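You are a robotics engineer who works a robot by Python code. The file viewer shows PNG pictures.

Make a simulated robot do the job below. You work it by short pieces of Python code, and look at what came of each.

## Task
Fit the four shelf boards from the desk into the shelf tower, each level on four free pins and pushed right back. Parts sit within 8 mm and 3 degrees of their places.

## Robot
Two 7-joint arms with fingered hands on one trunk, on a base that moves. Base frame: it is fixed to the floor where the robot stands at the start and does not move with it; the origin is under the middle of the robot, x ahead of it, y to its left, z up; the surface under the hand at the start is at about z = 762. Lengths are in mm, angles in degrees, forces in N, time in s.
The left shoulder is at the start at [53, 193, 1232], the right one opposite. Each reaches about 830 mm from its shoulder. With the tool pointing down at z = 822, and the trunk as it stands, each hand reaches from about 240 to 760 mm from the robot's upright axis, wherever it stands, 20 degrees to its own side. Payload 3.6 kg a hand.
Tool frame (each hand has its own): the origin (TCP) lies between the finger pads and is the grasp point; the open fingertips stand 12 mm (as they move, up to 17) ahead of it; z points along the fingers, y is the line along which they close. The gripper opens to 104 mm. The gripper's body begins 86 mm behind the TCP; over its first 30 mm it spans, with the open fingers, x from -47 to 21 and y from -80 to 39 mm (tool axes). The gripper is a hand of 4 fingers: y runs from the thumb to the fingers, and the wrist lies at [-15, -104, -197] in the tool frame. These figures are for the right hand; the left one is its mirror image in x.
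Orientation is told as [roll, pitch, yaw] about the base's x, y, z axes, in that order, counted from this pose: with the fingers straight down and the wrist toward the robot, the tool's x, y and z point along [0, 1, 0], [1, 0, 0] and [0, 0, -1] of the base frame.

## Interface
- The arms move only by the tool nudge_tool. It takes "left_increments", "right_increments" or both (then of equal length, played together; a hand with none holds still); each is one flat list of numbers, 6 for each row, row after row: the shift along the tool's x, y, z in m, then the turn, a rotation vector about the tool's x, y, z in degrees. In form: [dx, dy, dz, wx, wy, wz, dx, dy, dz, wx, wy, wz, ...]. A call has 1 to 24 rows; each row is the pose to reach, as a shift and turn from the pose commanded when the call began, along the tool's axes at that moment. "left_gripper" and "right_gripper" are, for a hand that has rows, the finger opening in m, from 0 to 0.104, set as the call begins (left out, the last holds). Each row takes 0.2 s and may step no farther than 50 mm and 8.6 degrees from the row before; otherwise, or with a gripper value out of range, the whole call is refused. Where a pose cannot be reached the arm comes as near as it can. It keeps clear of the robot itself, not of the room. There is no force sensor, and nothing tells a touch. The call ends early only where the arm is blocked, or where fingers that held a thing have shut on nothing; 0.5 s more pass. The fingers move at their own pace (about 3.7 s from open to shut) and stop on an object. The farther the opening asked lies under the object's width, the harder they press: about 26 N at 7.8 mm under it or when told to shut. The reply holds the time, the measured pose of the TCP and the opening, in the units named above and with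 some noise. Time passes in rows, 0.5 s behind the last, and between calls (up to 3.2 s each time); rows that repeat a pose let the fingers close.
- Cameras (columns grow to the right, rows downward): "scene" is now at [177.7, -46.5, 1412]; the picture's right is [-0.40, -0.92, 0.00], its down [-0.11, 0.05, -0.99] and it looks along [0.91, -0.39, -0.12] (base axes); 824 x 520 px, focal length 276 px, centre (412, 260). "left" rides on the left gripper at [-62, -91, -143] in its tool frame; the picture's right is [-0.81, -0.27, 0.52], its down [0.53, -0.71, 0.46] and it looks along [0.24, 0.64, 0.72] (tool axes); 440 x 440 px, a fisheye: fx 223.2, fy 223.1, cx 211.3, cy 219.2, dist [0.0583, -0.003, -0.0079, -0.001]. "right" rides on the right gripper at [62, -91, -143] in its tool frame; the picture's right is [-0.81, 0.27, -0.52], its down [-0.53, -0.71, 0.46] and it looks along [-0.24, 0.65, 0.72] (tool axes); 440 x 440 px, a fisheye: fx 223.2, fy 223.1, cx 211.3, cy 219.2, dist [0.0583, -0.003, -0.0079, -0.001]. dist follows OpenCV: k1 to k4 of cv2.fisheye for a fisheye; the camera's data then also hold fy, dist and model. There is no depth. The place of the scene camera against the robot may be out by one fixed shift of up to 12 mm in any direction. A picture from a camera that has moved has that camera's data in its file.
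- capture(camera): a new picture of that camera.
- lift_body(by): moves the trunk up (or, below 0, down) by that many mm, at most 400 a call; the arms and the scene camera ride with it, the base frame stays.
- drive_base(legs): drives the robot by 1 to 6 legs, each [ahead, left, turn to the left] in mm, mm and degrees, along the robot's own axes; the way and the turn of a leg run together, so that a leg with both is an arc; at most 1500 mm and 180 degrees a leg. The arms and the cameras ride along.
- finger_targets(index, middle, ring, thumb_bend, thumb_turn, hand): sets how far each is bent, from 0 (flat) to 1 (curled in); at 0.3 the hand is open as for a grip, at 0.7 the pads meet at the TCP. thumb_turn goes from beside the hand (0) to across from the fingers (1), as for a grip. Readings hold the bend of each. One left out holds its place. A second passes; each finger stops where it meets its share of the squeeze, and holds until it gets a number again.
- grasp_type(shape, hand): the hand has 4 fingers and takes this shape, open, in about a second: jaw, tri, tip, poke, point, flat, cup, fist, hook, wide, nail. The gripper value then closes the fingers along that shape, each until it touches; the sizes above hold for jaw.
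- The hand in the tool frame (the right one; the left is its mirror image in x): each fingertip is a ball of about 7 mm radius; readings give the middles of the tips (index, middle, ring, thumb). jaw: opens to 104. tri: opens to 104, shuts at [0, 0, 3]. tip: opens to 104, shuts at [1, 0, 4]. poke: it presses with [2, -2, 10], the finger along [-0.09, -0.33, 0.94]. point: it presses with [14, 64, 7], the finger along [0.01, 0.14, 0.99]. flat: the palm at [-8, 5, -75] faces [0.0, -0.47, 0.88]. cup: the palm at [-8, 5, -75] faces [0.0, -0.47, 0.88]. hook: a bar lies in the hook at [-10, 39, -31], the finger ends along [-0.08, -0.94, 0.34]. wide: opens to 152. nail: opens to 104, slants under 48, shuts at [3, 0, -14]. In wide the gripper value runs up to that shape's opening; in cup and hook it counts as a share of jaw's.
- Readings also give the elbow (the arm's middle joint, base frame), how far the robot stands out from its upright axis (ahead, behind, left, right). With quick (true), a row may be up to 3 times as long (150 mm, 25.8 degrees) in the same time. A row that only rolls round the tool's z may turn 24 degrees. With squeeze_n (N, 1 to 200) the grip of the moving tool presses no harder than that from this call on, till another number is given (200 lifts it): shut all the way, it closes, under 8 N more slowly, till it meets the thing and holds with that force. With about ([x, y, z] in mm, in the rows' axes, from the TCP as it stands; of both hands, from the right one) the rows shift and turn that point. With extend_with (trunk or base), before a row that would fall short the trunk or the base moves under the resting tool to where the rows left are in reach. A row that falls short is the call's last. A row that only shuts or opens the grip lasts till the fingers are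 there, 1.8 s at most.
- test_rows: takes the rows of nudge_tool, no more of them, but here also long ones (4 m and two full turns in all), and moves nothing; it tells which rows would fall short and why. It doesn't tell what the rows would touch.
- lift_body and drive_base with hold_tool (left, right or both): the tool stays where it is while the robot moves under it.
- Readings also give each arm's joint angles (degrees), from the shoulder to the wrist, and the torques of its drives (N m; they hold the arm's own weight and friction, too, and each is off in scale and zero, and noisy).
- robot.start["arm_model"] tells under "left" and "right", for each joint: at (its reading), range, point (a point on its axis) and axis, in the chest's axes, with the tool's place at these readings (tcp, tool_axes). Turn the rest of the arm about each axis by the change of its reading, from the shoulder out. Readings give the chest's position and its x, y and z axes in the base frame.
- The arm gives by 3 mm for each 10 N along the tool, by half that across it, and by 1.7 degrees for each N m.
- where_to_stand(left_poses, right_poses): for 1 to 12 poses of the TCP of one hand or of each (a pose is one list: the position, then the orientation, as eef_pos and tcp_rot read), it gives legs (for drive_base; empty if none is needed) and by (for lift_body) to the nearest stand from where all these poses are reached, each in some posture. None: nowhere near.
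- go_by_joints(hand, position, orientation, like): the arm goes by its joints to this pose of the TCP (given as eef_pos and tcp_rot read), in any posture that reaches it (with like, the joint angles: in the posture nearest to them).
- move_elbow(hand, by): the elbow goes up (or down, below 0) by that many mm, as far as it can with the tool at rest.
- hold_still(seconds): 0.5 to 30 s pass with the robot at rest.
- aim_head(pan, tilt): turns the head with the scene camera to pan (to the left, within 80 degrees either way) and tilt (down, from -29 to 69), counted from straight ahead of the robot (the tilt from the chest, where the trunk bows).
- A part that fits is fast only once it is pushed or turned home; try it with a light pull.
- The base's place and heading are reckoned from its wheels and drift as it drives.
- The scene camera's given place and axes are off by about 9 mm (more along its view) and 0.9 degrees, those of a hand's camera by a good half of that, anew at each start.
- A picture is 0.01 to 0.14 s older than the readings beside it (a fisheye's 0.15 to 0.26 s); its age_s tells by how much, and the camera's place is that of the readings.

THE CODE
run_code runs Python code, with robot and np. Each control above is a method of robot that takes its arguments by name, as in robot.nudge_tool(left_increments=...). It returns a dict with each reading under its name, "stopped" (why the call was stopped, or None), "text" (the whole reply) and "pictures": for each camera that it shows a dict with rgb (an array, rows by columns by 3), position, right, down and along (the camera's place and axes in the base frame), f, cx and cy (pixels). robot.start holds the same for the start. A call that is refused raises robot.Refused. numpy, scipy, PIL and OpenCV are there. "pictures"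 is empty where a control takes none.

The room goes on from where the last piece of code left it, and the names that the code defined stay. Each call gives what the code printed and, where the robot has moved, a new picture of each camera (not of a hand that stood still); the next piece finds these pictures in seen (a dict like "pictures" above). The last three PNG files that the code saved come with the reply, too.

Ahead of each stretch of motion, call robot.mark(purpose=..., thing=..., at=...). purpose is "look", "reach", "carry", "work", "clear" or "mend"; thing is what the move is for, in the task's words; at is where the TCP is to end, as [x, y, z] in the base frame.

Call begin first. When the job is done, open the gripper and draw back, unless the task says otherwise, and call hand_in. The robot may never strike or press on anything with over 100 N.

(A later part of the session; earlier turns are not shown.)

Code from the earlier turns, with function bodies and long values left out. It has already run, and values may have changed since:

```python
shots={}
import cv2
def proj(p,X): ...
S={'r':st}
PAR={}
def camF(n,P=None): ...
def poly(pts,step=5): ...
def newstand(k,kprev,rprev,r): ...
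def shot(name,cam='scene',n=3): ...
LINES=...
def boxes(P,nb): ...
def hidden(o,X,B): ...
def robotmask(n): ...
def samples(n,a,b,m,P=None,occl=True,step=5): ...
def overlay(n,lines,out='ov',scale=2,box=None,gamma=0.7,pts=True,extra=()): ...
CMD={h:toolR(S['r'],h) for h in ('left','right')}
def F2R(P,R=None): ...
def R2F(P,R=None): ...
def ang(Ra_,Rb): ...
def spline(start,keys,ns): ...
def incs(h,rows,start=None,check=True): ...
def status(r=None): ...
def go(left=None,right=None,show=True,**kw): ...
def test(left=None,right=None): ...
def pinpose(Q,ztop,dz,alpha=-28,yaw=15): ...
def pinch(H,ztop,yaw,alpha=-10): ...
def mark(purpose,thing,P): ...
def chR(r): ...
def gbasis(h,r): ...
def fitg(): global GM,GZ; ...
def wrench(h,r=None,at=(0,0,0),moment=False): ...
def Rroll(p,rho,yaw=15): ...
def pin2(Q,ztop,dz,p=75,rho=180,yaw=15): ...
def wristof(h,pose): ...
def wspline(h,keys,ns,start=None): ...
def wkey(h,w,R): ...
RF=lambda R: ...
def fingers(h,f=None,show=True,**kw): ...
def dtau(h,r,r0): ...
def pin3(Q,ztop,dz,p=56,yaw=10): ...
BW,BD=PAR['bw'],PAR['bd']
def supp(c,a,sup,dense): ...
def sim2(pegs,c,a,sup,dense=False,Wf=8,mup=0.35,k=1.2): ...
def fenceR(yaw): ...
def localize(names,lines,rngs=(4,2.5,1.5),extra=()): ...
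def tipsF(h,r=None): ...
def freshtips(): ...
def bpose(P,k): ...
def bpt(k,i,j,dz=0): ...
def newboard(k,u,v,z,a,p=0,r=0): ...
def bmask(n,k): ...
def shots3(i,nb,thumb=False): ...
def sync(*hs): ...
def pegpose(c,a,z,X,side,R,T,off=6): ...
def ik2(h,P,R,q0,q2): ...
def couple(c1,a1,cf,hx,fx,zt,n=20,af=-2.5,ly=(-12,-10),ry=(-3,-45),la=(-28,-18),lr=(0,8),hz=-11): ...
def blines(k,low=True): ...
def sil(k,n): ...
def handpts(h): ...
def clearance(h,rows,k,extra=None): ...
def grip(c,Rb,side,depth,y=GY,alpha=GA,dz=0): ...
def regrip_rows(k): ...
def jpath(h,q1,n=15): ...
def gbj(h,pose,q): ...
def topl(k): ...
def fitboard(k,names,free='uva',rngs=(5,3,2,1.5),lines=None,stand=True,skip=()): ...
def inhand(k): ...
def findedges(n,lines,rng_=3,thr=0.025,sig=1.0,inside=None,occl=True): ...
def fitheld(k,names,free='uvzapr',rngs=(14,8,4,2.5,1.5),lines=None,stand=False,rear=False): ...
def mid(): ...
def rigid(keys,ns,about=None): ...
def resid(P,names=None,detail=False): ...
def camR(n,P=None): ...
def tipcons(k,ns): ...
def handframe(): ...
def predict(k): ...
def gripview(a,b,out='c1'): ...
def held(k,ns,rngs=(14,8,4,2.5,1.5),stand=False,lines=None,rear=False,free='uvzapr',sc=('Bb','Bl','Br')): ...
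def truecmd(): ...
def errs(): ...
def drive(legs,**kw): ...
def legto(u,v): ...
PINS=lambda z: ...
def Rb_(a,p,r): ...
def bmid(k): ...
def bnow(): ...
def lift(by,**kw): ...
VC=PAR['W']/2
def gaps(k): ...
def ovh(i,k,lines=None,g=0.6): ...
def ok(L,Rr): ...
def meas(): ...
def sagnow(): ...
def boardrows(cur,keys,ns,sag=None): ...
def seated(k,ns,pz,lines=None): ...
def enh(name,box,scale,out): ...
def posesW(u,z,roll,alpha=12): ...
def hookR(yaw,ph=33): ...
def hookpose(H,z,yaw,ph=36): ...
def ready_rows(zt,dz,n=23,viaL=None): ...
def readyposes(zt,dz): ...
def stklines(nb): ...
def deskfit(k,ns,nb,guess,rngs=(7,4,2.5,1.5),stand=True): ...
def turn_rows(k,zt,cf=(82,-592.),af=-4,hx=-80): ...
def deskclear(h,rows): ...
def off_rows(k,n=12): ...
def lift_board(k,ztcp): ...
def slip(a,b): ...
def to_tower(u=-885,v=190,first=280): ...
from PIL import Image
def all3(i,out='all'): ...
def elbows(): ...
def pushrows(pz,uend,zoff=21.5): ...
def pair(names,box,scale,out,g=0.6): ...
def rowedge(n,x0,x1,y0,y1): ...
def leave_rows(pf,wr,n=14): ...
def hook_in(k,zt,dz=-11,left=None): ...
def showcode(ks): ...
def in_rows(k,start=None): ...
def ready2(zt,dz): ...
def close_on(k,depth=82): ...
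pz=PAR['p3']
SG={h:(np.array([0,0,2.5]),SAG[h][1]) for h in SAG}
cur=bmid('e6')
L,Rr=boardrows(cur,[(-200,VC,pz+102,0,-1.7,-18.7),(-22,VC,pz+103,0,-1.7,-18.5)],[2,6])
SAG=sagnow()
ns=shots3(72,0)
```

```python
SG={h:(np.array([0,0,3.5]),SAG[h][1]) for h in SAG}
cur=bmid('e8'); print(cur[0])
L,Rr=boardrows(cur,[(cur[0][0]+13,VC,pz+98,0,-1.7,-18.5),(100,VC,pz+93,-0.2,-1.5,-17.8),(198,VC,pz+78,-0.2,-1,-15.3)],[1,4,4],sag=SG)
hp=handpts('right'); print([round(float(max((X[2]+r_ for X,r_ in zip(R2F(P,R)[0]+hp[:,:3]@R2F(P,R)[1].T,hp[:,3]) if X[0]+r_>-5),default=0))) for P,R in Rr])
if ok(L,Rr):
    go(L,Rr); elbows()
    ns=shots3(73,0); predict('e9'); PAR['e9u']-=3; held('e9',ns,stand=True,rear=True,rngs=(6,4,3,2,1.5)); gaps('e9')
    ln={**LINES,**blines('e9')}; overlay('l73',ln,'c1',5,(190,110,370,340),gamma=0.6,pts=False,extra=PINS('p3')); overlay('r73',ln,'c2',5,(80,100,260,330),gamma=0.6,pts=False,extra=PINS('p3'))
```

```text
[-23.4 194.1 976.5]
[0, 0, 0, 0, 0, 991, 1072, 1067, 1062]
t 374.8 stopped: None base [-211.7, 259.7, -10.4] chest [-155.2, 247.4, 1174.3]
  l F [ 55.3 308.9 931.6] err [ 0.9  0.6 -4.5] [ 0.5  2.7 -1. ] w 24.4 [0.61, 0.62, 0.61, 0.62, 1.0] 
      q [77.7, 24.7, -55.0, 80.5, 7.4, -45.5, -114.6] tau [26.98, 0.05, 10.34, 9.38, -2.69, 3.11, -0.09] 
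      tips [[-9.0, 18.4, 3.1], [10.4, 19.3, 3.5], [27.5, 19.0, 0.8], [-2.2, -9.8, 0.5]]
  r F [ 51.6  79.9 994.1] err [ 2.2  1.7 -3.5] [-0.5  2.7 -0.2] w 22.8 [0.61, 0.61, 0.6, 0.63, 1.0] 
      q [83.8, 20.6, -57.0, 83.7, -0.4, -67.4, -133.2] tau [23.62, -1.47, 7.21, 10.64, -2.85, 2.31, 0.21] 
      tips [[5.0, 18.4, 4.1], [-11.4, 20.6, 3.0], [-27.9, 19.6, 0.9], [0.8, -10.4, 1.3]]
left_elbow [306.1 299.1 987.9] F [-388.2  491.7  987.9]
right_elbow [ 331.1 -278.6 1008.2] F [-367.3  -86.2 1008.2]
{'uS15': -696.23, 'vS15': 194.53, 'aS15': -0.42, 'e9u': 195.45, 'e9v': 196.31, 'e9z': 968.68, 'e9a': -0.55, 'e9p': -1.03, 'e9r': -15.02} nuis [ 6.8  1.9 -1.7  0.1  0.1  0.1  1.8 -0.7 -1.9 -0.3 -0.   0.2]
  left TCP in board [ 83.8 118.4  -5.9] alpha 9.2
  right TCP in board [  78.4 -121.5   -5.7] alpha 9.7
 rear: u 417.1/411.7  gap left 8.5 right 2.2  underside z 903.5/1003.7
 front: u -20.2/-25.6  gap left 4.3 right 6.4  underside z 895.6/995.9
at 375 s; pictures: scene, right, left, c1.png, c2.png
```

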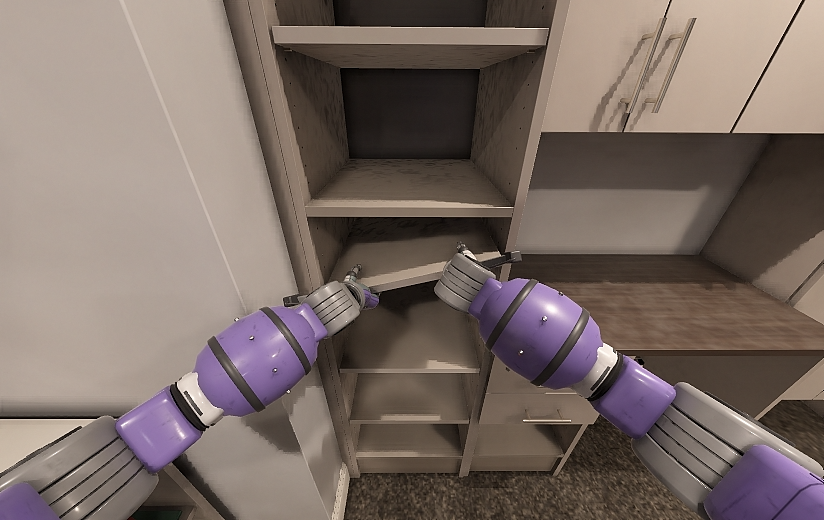

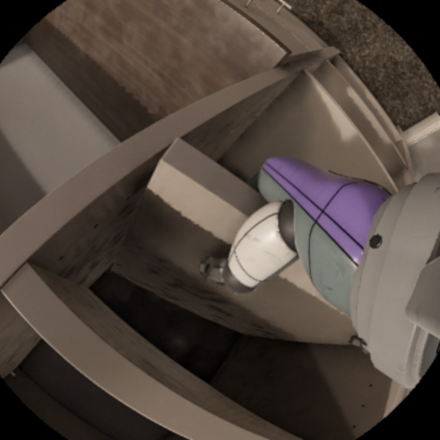

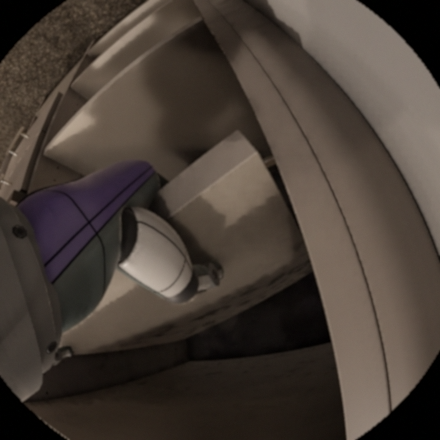

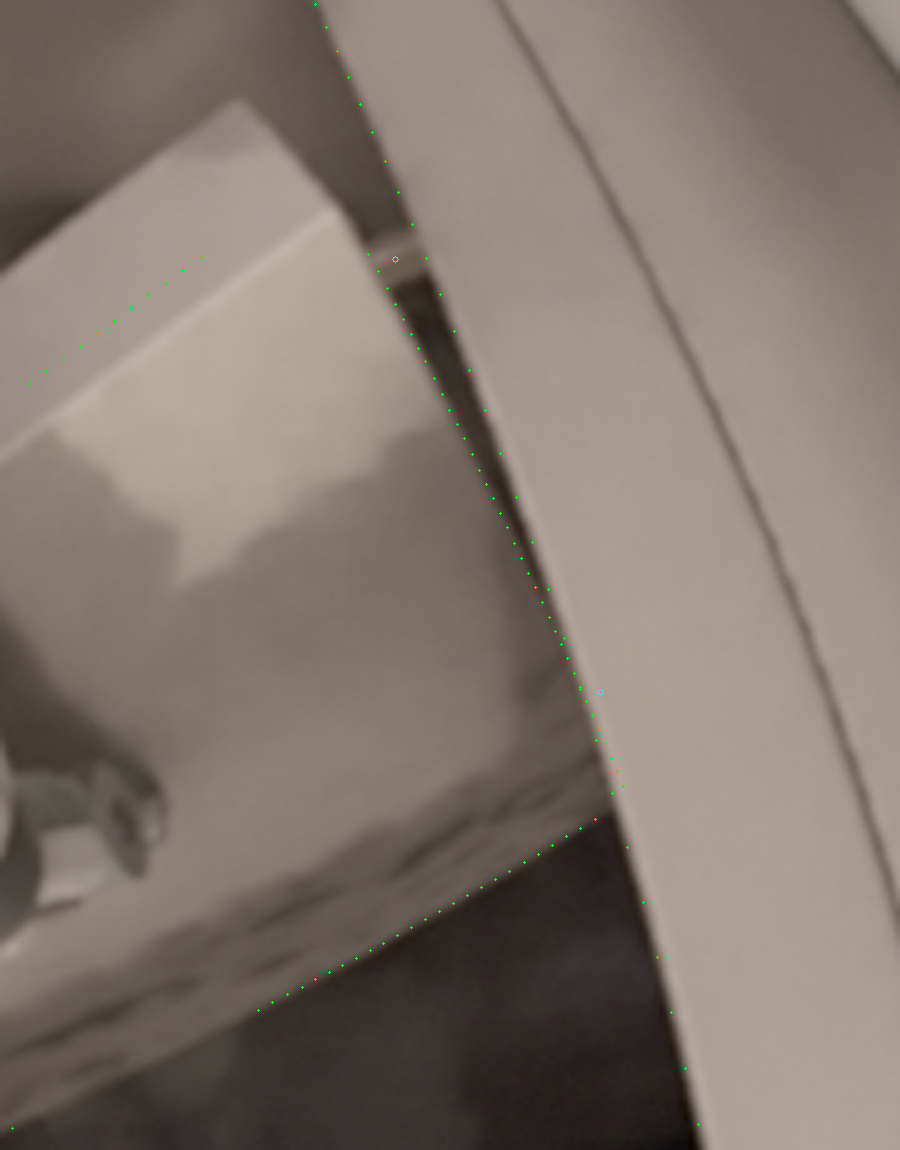

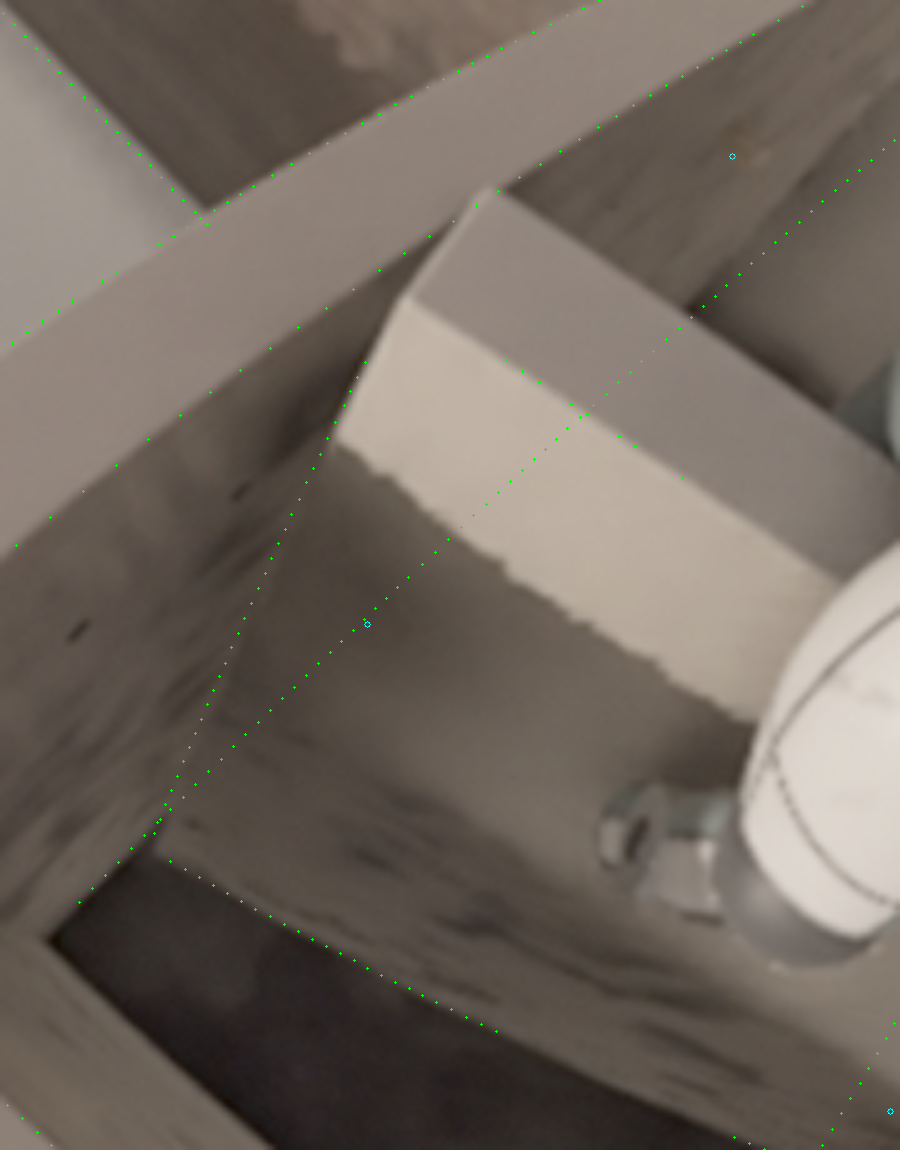

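```python
rnow,snow=S['r'],S['stand']
S['r'],S['stand']=shots['l71']['read'],'S14'
m,Rm=handframe(); c,Rb=bpose(PAR,'e7'); REL7=(Rm.T@(c-m),Rm.T@Rb)
S['r'],S['stand']=rnow,snow; S['rel']=REL7
predict('e9'); print({c:round(PAR['e9'+c],2) for c in 'uvzapr'})
PAR['e9z']+=3; PAR['e9u']-=2
held('e9',ns,stand=True,rear=True,rngs=(10,6,4,3,2,1.5)); gaps('e9')
ln={**LINES,**blines('e9')}; overlay('l73',ln,'c1',5,(190,110,370,340),gamma=0.6,pts=False,extra=PINS('p3')); overlay('r73',ln,'c2',5,(80,100,260,330),gamma=0.6,pts=False,extra=PINS('p3'))
```

```text
{'u': 194.82, 'v': 198.73, 'z': 967.18, 'a': -0.09, 'p': -1.12, 'r': -15.81}
{'uS15': -696.05, 'vS15': 194.82, 'aS15': -0.44, 'e9u': 197.37, 'e9v': 194.41, 'e9z': 969.56, 'e9a': -1.15, 'e9p': -1.31, 'e9r': -14.97} nuis [ 6.3  1.8 -1.8  0.1 -0.2  0.1  1.5 -0.6 -2.  -0.3 -0.1  0.3]
  left TCP in board [ 80.1 118.7  -6.1] alpha 9.0
  right TCP in board [  77.6 -121.    -5.6] alpha 9.6
 rear: u 421.2/411.4  gap left 12.7 right -1.9  underside z 905.6/1005.6
 front: u -16.0/-25.8  gap left 4.0 right 6.8  underside z 895.6/995.5
at 375 s; pictures: c1.png, c2.png
```

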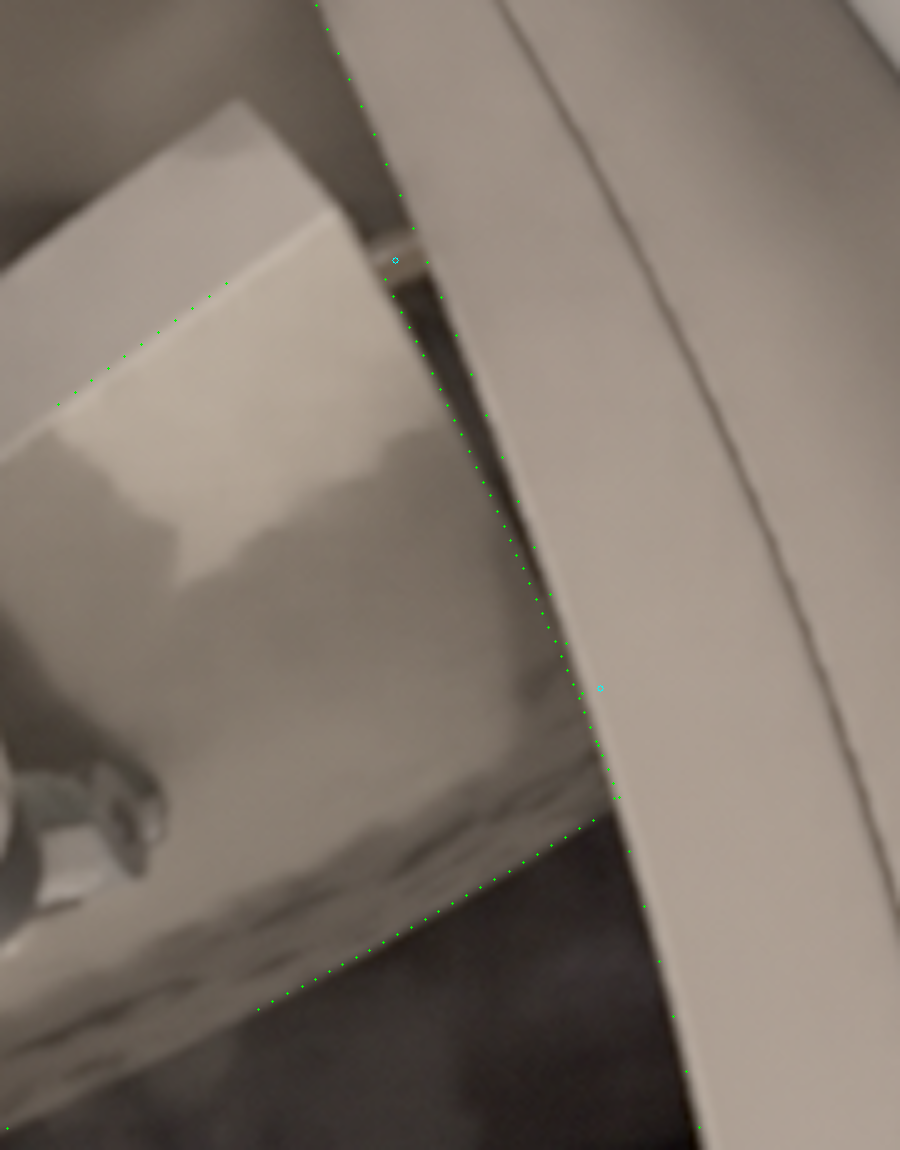

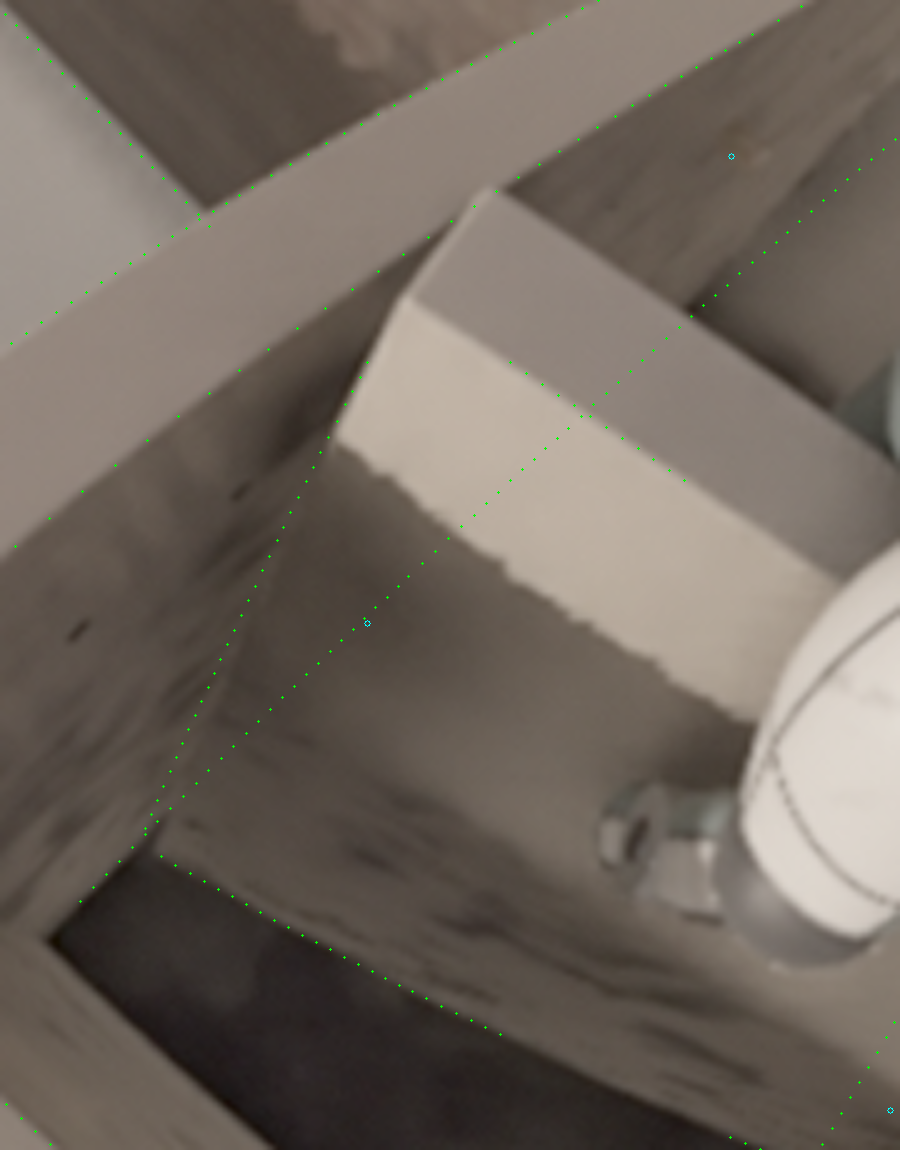

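```python
newboard('e9',195.5,197.5,969,-0.3,-1.1,-15.1); m,Rm=handframe(); c,Rb=bpose(PAR,'e9'); S['rel']=(Rm.T@(c-m),Rm.T@Rb)
cur=bmid('e9'); print(cur[0]); zp=pz+12.3; v=VC-0.3
L,Rr=boardrows(cur,[(200,v,zp+37,-0.1,-0.7,-8),(204,v,zp+6,-0.1,-0.3,0),(207,v,zp-11,-0.1,2,0)],[4,5,3])
if ok(L,Rr):
    go(L,Rr); print(wrench('left',moment=True),wrench('right',moment=True))
    ns=shots3(74,0); predict('e10'); held('e10',ns,stand=True,rear=True,rngs=(8,5,3,2,1.5)); gaps('e10')
    for h in ('left','right'):
        P,R=R2F(*CMD[h]); d=R.T@np.array([1,0,0]); print('cmd',h,P-[0,0,pz],np.degrees(np.arctan2(d[1],d[2])))
```

```text
[195.7 194.9 959.5]
t 377.7 stopped: None base [-211.8, 259.7, -10.4] chest [-156.2, 248.4, 1174.5]
  l F [ 65.7 310.1 895.3] err [-0.1  1.6  1.5] [0.4 0.5 0.4] w 24.9 [0.61, 0.62, 0.61, 0.62, 1.0] 
      q [79.1, 19.9, -59.8, 70.4, -0.4, -47.1, -119.5] tau [21.33, -3.85, 6.25, 7.71, -1.6, 2.87, 0.17] 
      tips [[-6.5, 18.8, 3.0], [10.1, 18.5, 1.9], [27.5, 19.0, 0.8], [-2.2, -9.8, 0.5]]
  r F [ 62.9  72.2 893.5] err [0.2 1.9 0. ] [-0.1  1.4  0.5] w 22.7 [0.62, 0.62, 0.61, 0.63, 1.0] 
      q [76.6, 18.5, -54.8, 70.9, -1.0, -48.0, -121.2] tau [20.65, 1.06, 5.49, 7.94, -1.55, 1.13, 0.15] 
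      tips [[5.4, 17.8, 3.8], [-10.9, 18.7, 1.1], [-27.9, 18.7, 0.4], [0.4, -10.3, 0.1]]
[-3.8  5.  -1.6  0.5  1.9  0.2] [ 4.4 -0.6 -6.5 -0.1  0.6  0.3]
{'uS15': -695.86, 'vS15': 194.96, 'aS15': -0.46, 'e10u': 205.67, 'e10v': 194.09, 'e10z': 899.78, 'e10a': 0.09, 'e10p': 0.23, 'e10r': -0.1} nuis [ 3.2  1.8 -1.1 -0.3 -0.  -0.1  1.8  0.1  0.4  0.1  0.2  0.2]
  left TCP in board [ 82.3 118.   -5.9] alpha 9.7
  right TCP in board [  77.6 -121.6   -6.7] alpha 9.1
 rear: u 424.0/424.6  gap left 1.7 right 0.9  underside z 878.9/879.6
 front: u -13.4/-12.8  gap left 2.4 right 0.2  underside z 880.6/881.3
cmd left [ 66.  308.5  15.5] 9.933733646262828
cmd right [62.8 70.3 15.2] 10.219138397164201
at 378 s; pictures: scene, right, left
```

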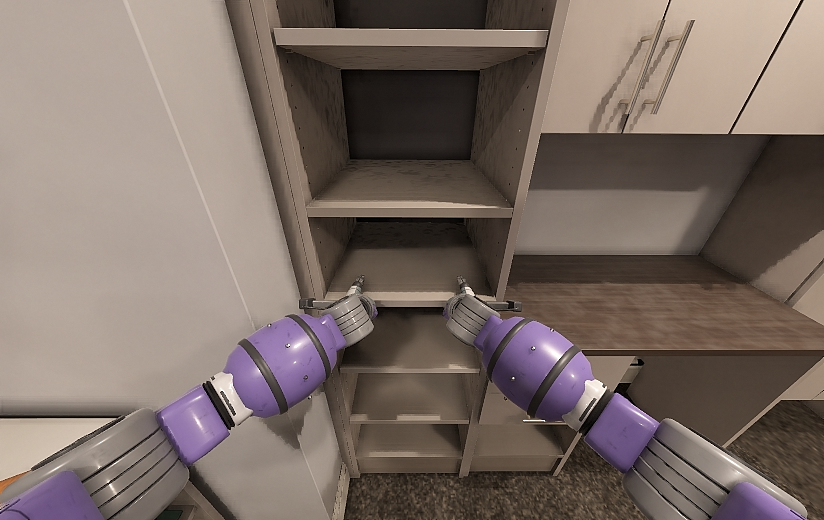

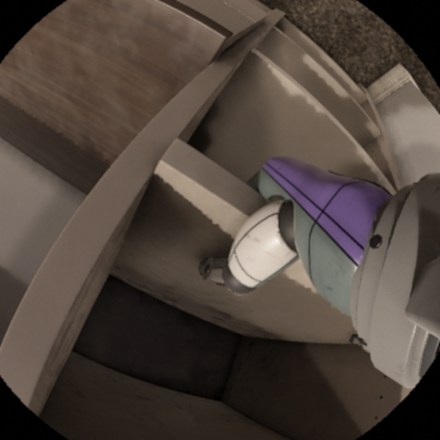

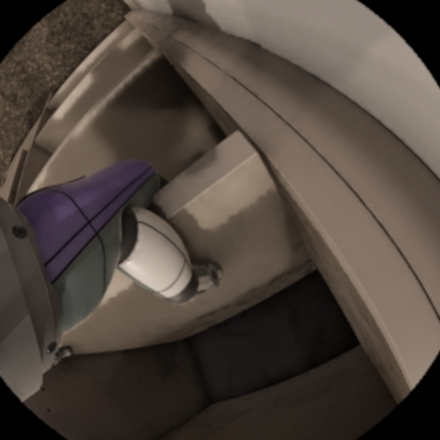

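```python
L,Rr=pushrows(pz,90.5,zoff=20.5)
mark('work','push the shelf board right back',(L[-1][0]+Rr[-1][0])/2)
if ok(L,Rr):
    r=go(L,Rr,left_gripper=0.064,right_gripper=0.064); print(wrench('left',at=(0,0,-80),moment=True),wrench('right',at=(0,0,-80),moment=True))
    ns=shots3(75,0); bl=seated('f3',ns,pz)
    pair(['l61','l75'],(210,100,280,170),9,'c1'); pair(['r61','r75'],(140,100,210,170),9,'c2'); pair(['s74','s75'],(300,200,520,330),4,'c3')
```

```text
t 379.9 stopped: None base [-212.0, 259.8, -10.4] chest [-161.5, 248.0, 1175.0]
  l F [ 82.1 306.3 898.3] err [-8.4 -2.2 -0.5] [ 0.1 -0.6 -0.2] w 64.6 [0.45, 0.46, 0.45, 0.45, 0.99] 
      q [82.9, 16.6, -59.9, 63.2, 5.6, -46.6, -122.8] tau [27.85, 0.94, 8.68, 5.35, -2.04, 2.06, -0.15] 
      tips [[-6.2, 38.5, 4.0], [10.5, 38.3, 4.2], [26.9, 39.7, -0.1], [0.3, -39.4, 3.6]]
  r F [ 82.7  70.7 897.7] err [-7.8  0.4 -1.1] [-0.2 -0.2 -0.1] w 62.6 [0.45, 0.45, 0.46, 0.47, 0.99] 
      q [81.3, 16.2, -55.9, 63.1, 5.3, -46.5, -126.5] tau [25.05, -0.47, 6.18, 6.6, -1.55, 1.96, -0.29] 
      tips [[5.1, 39.1, 4.3], [-10.7, 39.0, 3.6], [-27.7, 39.6, 1.1], [-0.3, -40.4, 3.5]]
[-14.4  -1.6  -8.1   0.3   0.1   0.5] [-16.8  -4.8  -4.8   0.4  -0.3   0.3]
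front edge u 8.4 (fitted shelves: 3.9), underside over pin axis -0.2, yaw/pitch/roll [0.2, -0.27, 0.05]
at 380 s; pictures: scene, right, left, c1.png, c2.png, c3.png
```

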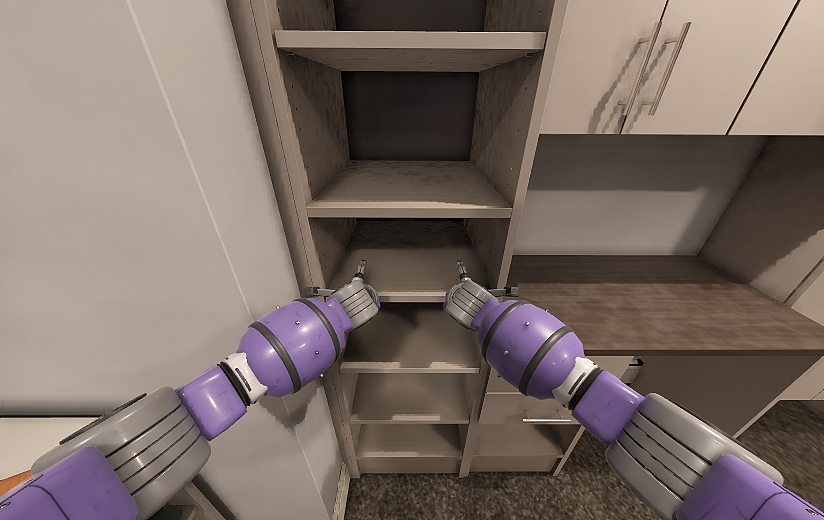

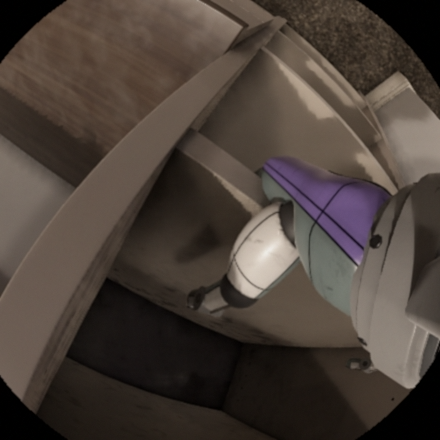

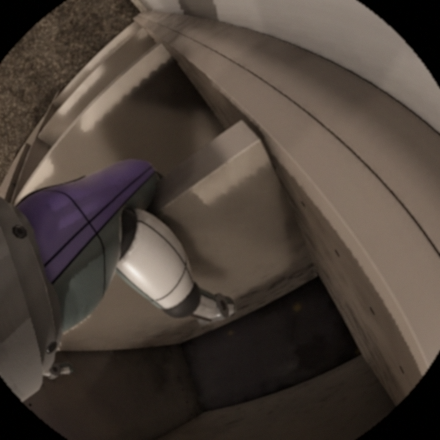

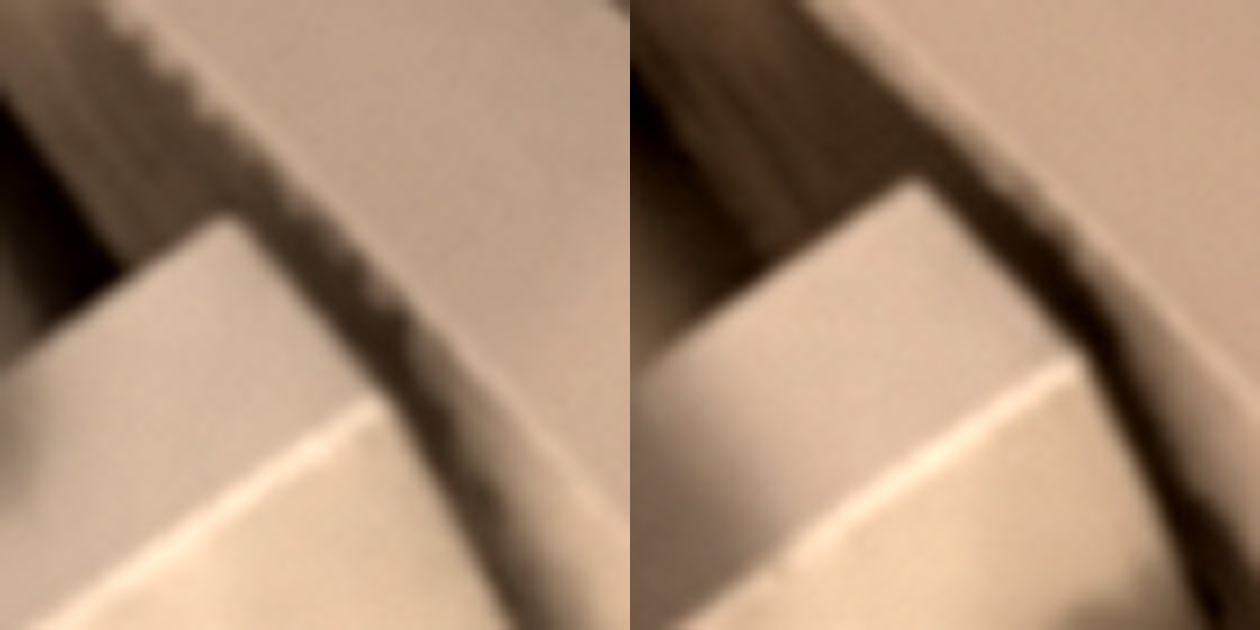

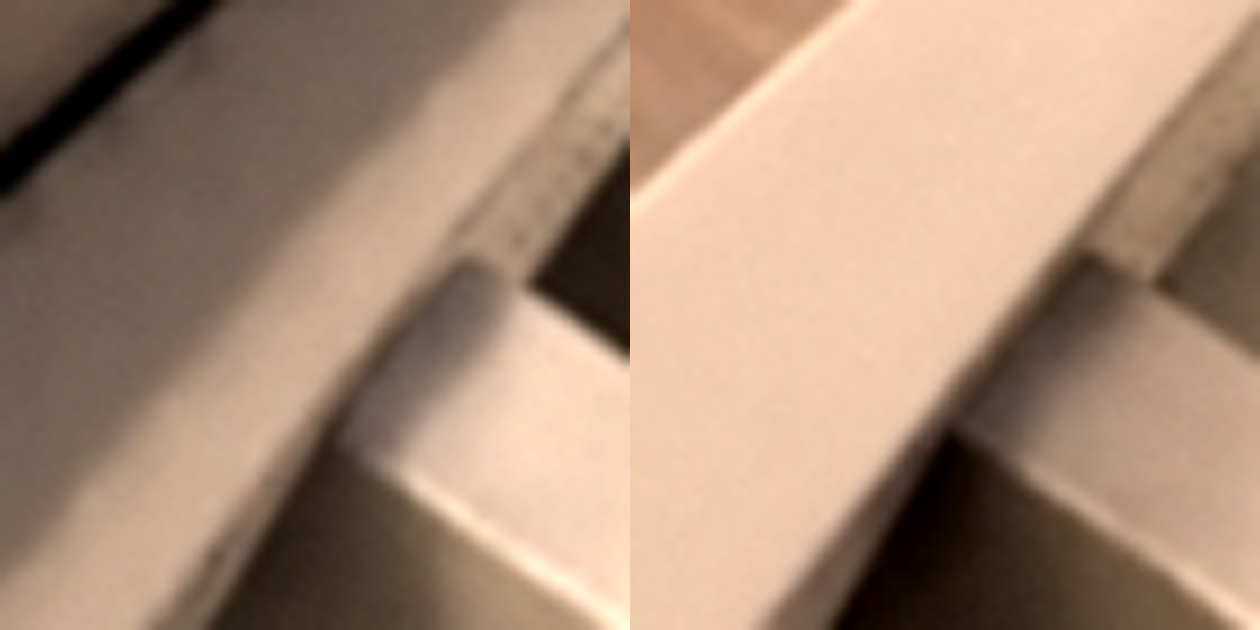

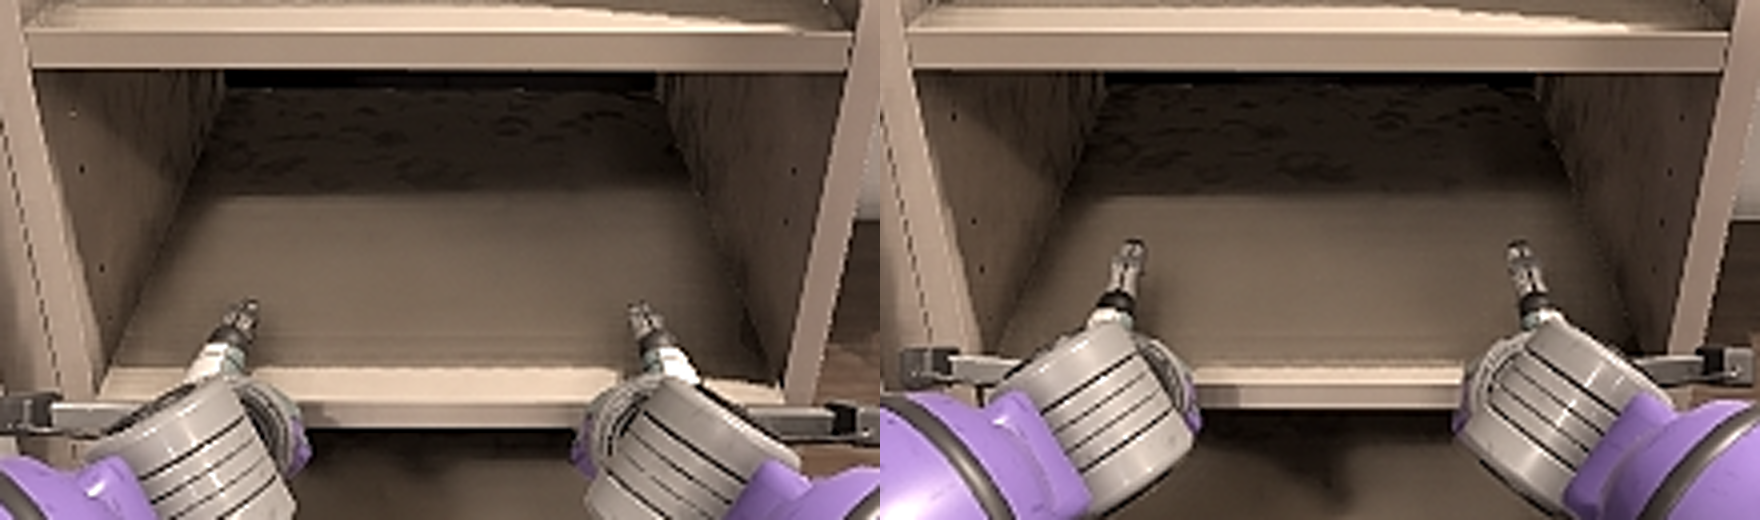

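```python
L,Rr=rigid([([-130,0,-5],np.eye(3)),([-260,0,-35],np.eye(3))],[4,5])
mark('clear','last shelf board',mid()+[-260,0,-35])
if ok(L,Rr):
    r=go(L,Rr,left_gripper=0.104,right_gripper=0.104); elbows()
    ns=shots3(76,0)
    for k,p in (('g1_','p1'),('g2_','p2'),('g3_','p3'),('g4_','p4')):
        print(p,end=' '); seated(k,ns,PAR[p])
    ln={}
    for p in ('p1','p2','p3','p4'):
        k='i'+p; newboard(k,4+BW/2,VC,PAR[p]+2+19.5,0,0,0)
        ln.update({p+'t':(bpt(k,-1,-1),bpt(k,-1,1)),p+'b':(bpt(k,-1,-1,1),bpt(k,-1,1,1))})
    overlay('s76',ln,'c1',3,(240,0,580,490),pts=False)
```

```text
t 382.2 stopped: None base [-211.7, 259.7, -10.4] chest [-157.5, 248.3, 1174.3]
  l F [-171.3  308.2  865. ] err [-1.4 -2.1  1.2] [-0.  -0.1  0.1] w 98.0 [0.3, 0.3, 0.3, 0.34, 0.97] 
      q [54.9, 38.3, -64.5, 122.7, -15.6, -76.5, -106.7] tau [9.36, 2.18, 4.78, 5.07, -0.88, 0.14, 0.11] 
      tips [[-6.1, 58.9, 3.0], [10.6, 59.1, 4.5], [26.6, 60.0, -0.2], [0.2, -59.7, 0.5]]
  r F [-172.2   73.3  862.6] err [-2.5  1.1 -1.2] [-0.1 -0.  -0.1] w 97.8 [0.31, 0.3, 0.3, 0.34, 0.97] 
      q [50.1, 36.9, -59.3, 122.6, -16.7, -74.6, -110.7] tau [8.84, 3.32, 3.55, 6.34, -0.79, 0.39, 0.02] 
      tips [[6.3, 56.4, 3.2], [-10.9, 59.2, 4.1], [-27.5, 60.2, -0.7], [0.3, -60.8, 1.9]]
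left_elbow [200.8 364.8 939.2] F [-492.7  557.7  939.2]
right_elbow [ 186.6 -361.   928.5] F [-512.1 -168.   928.5]
p1 front edge u -19.4 (fitted shelves: 3.9), underside over pin axis 81.5, yaw/pitch/roll [1.03, -26.82, -0.1]
p2 front edge u 6.4 (fitted shelves: 3.9), underside over pin axis -3.2, yaw/pitch/roll [1.74, 0.18, 0.54]
p3 front edge u 2.0 (fitted shelves: 3.9), underside over pin axis 0.7, yaw/pitch/roll [1.59, 0.03, 0.27]
p4 front edge u 21.0 (fitted shelves: 3.9), underside over pin axis 6.8, yaw/pitch/roll [-1.83, -0.49, 0.28]
at 385 s; pictures: scene, right, left, c1.png
```

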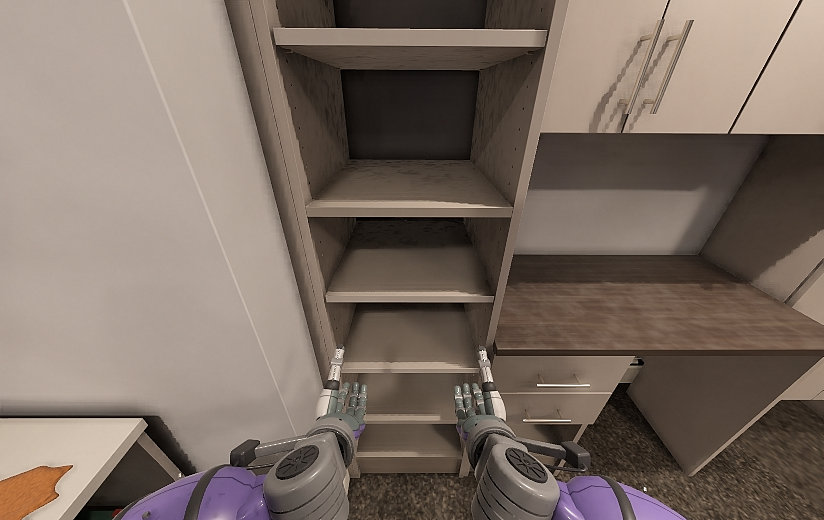

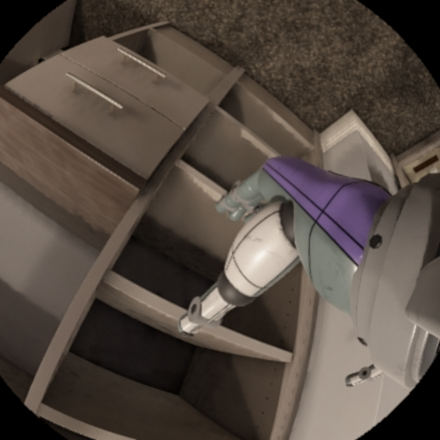

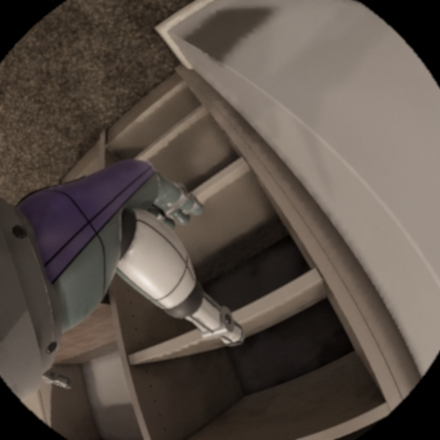

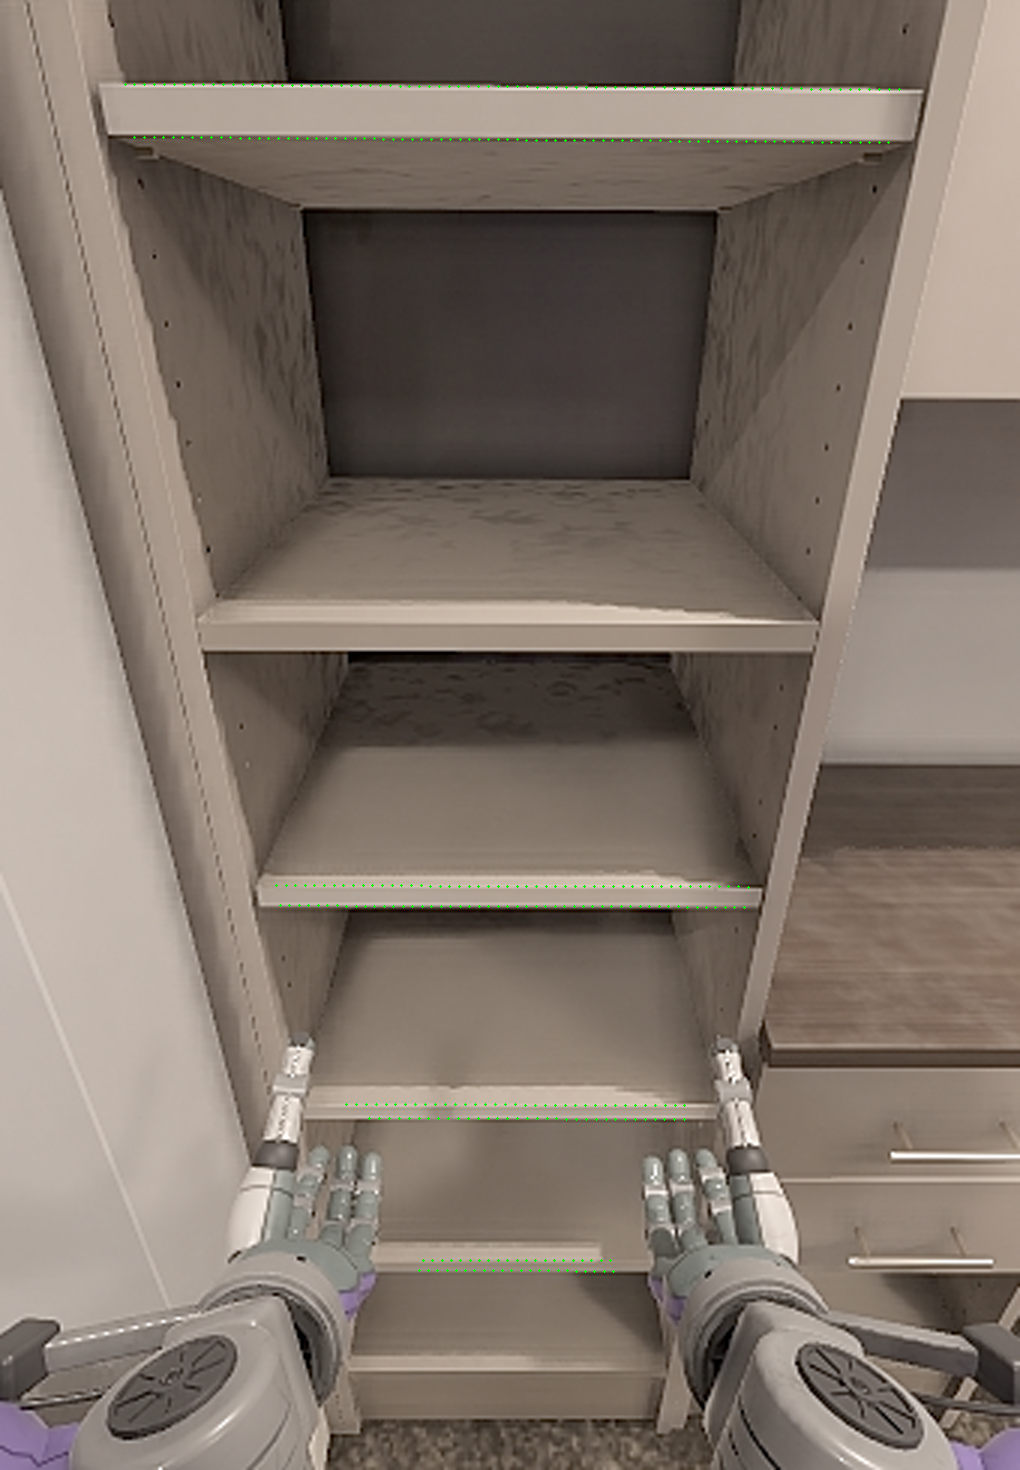

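```python
shot('s77','scene',8); shot('l77','left',8); shot('r77','right',8)
def tile(n,X,w=14,s=11):
    p=proj(camF(n),X)[0]; x0,y0=int(p[0])-w,max(int(p[1])-w,0); a=shots[n]['rgb'].astype(float)[y0:y0+2*w,x0:x0+2*w]
    lo,hi=np.percentile(a,1),np.percentile(a,99.5); im=cv2.resize((np.clip((a-lo)/(hi-lo),0,1)*255).astype('uint8'),None,fx=s,fy=s,interpolation=cv2.INTER_CUBIC)
    return im
Wd=PAR['W']
top=np.hstack([tile('s77',[0,Wd,PAR['p4']+12]),tile('s77',[0,0,PAR['p4']+12]),tile('s77',[0,Wd,PAR['z1']-10]),tile('s77',[0,0,PAR['z1']-10])])
m2=np.hstack([tile('s77',[0,Wd,PAR['p3']+12]),tile('s77',[0,0,PAR['p3']+12]),tile('r77',[0,Wd,PAR['p3']+12]),tile('l77',[0,0,PAR['p3']+12])])
m3=np.hstack([tile('s75',[0,Wd,PAR['p2']+12]),tile('s75',[0,0,PAR['p2']+12]),tile('s75',[0,Wd,PAR['p1']+12]),tile('s75',[0,0,PAR['p1']+12])])
Image.fromarray(np.vstack([top,m2,m3])).save('c1.png')
for z in (PAR['p4']+12,PAR['z1']-10,PAR['p3']+12): print([round(proj(camF('s77'),[u,Wd-g,z])[0][0],1) for u,g in ((0,0),(4,1.3),(12,1.3))])
```

```text
[np.float64(269.8), np.float64(271.9), np.float64(274.3)]
[np.float64(305.7), np.float64(307.1), np.float64(308.5)]
[np.float64(323.3), np.float64(324.3), np.float64(325.3)]
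at 393 s; pictures: c1.png
```

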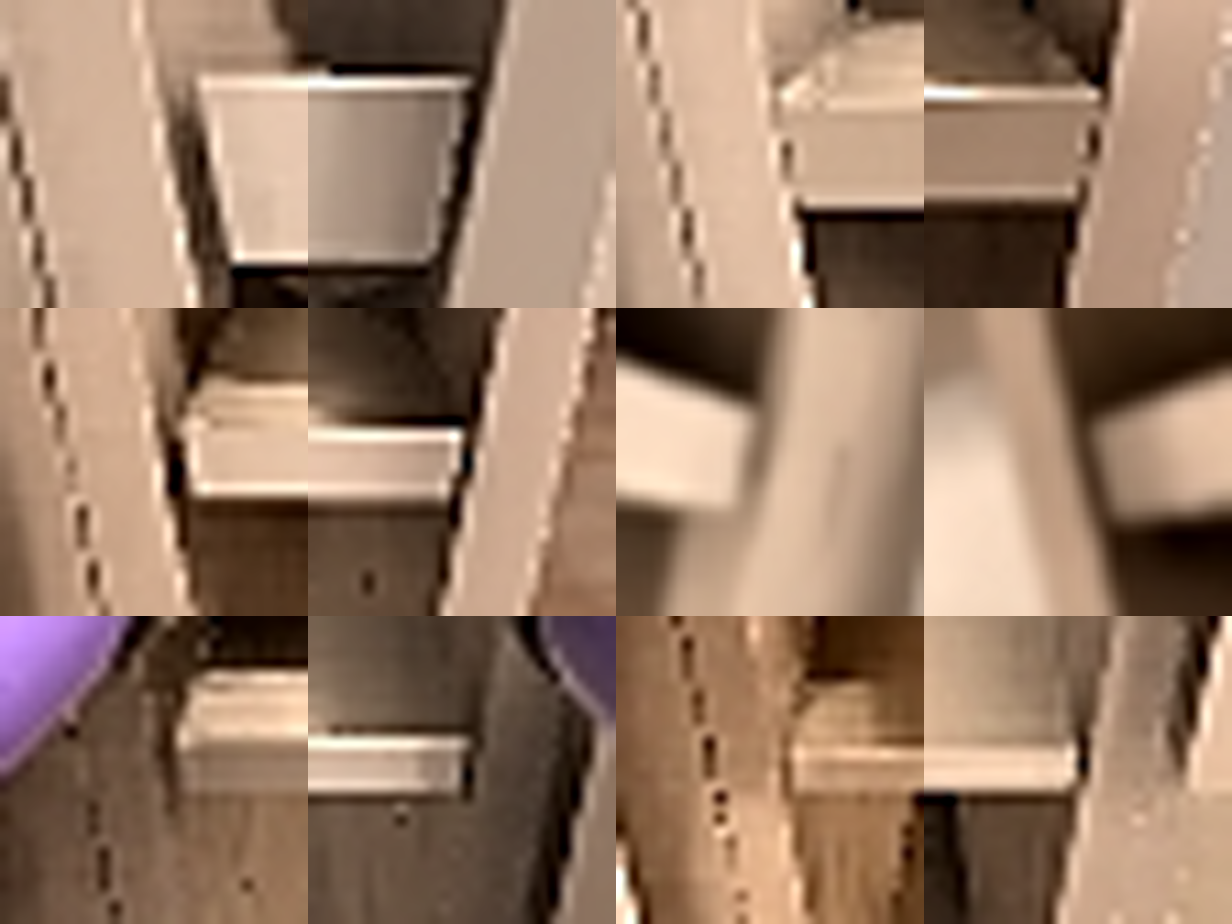

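Request:
hand_in()

```text
Handed in.
```

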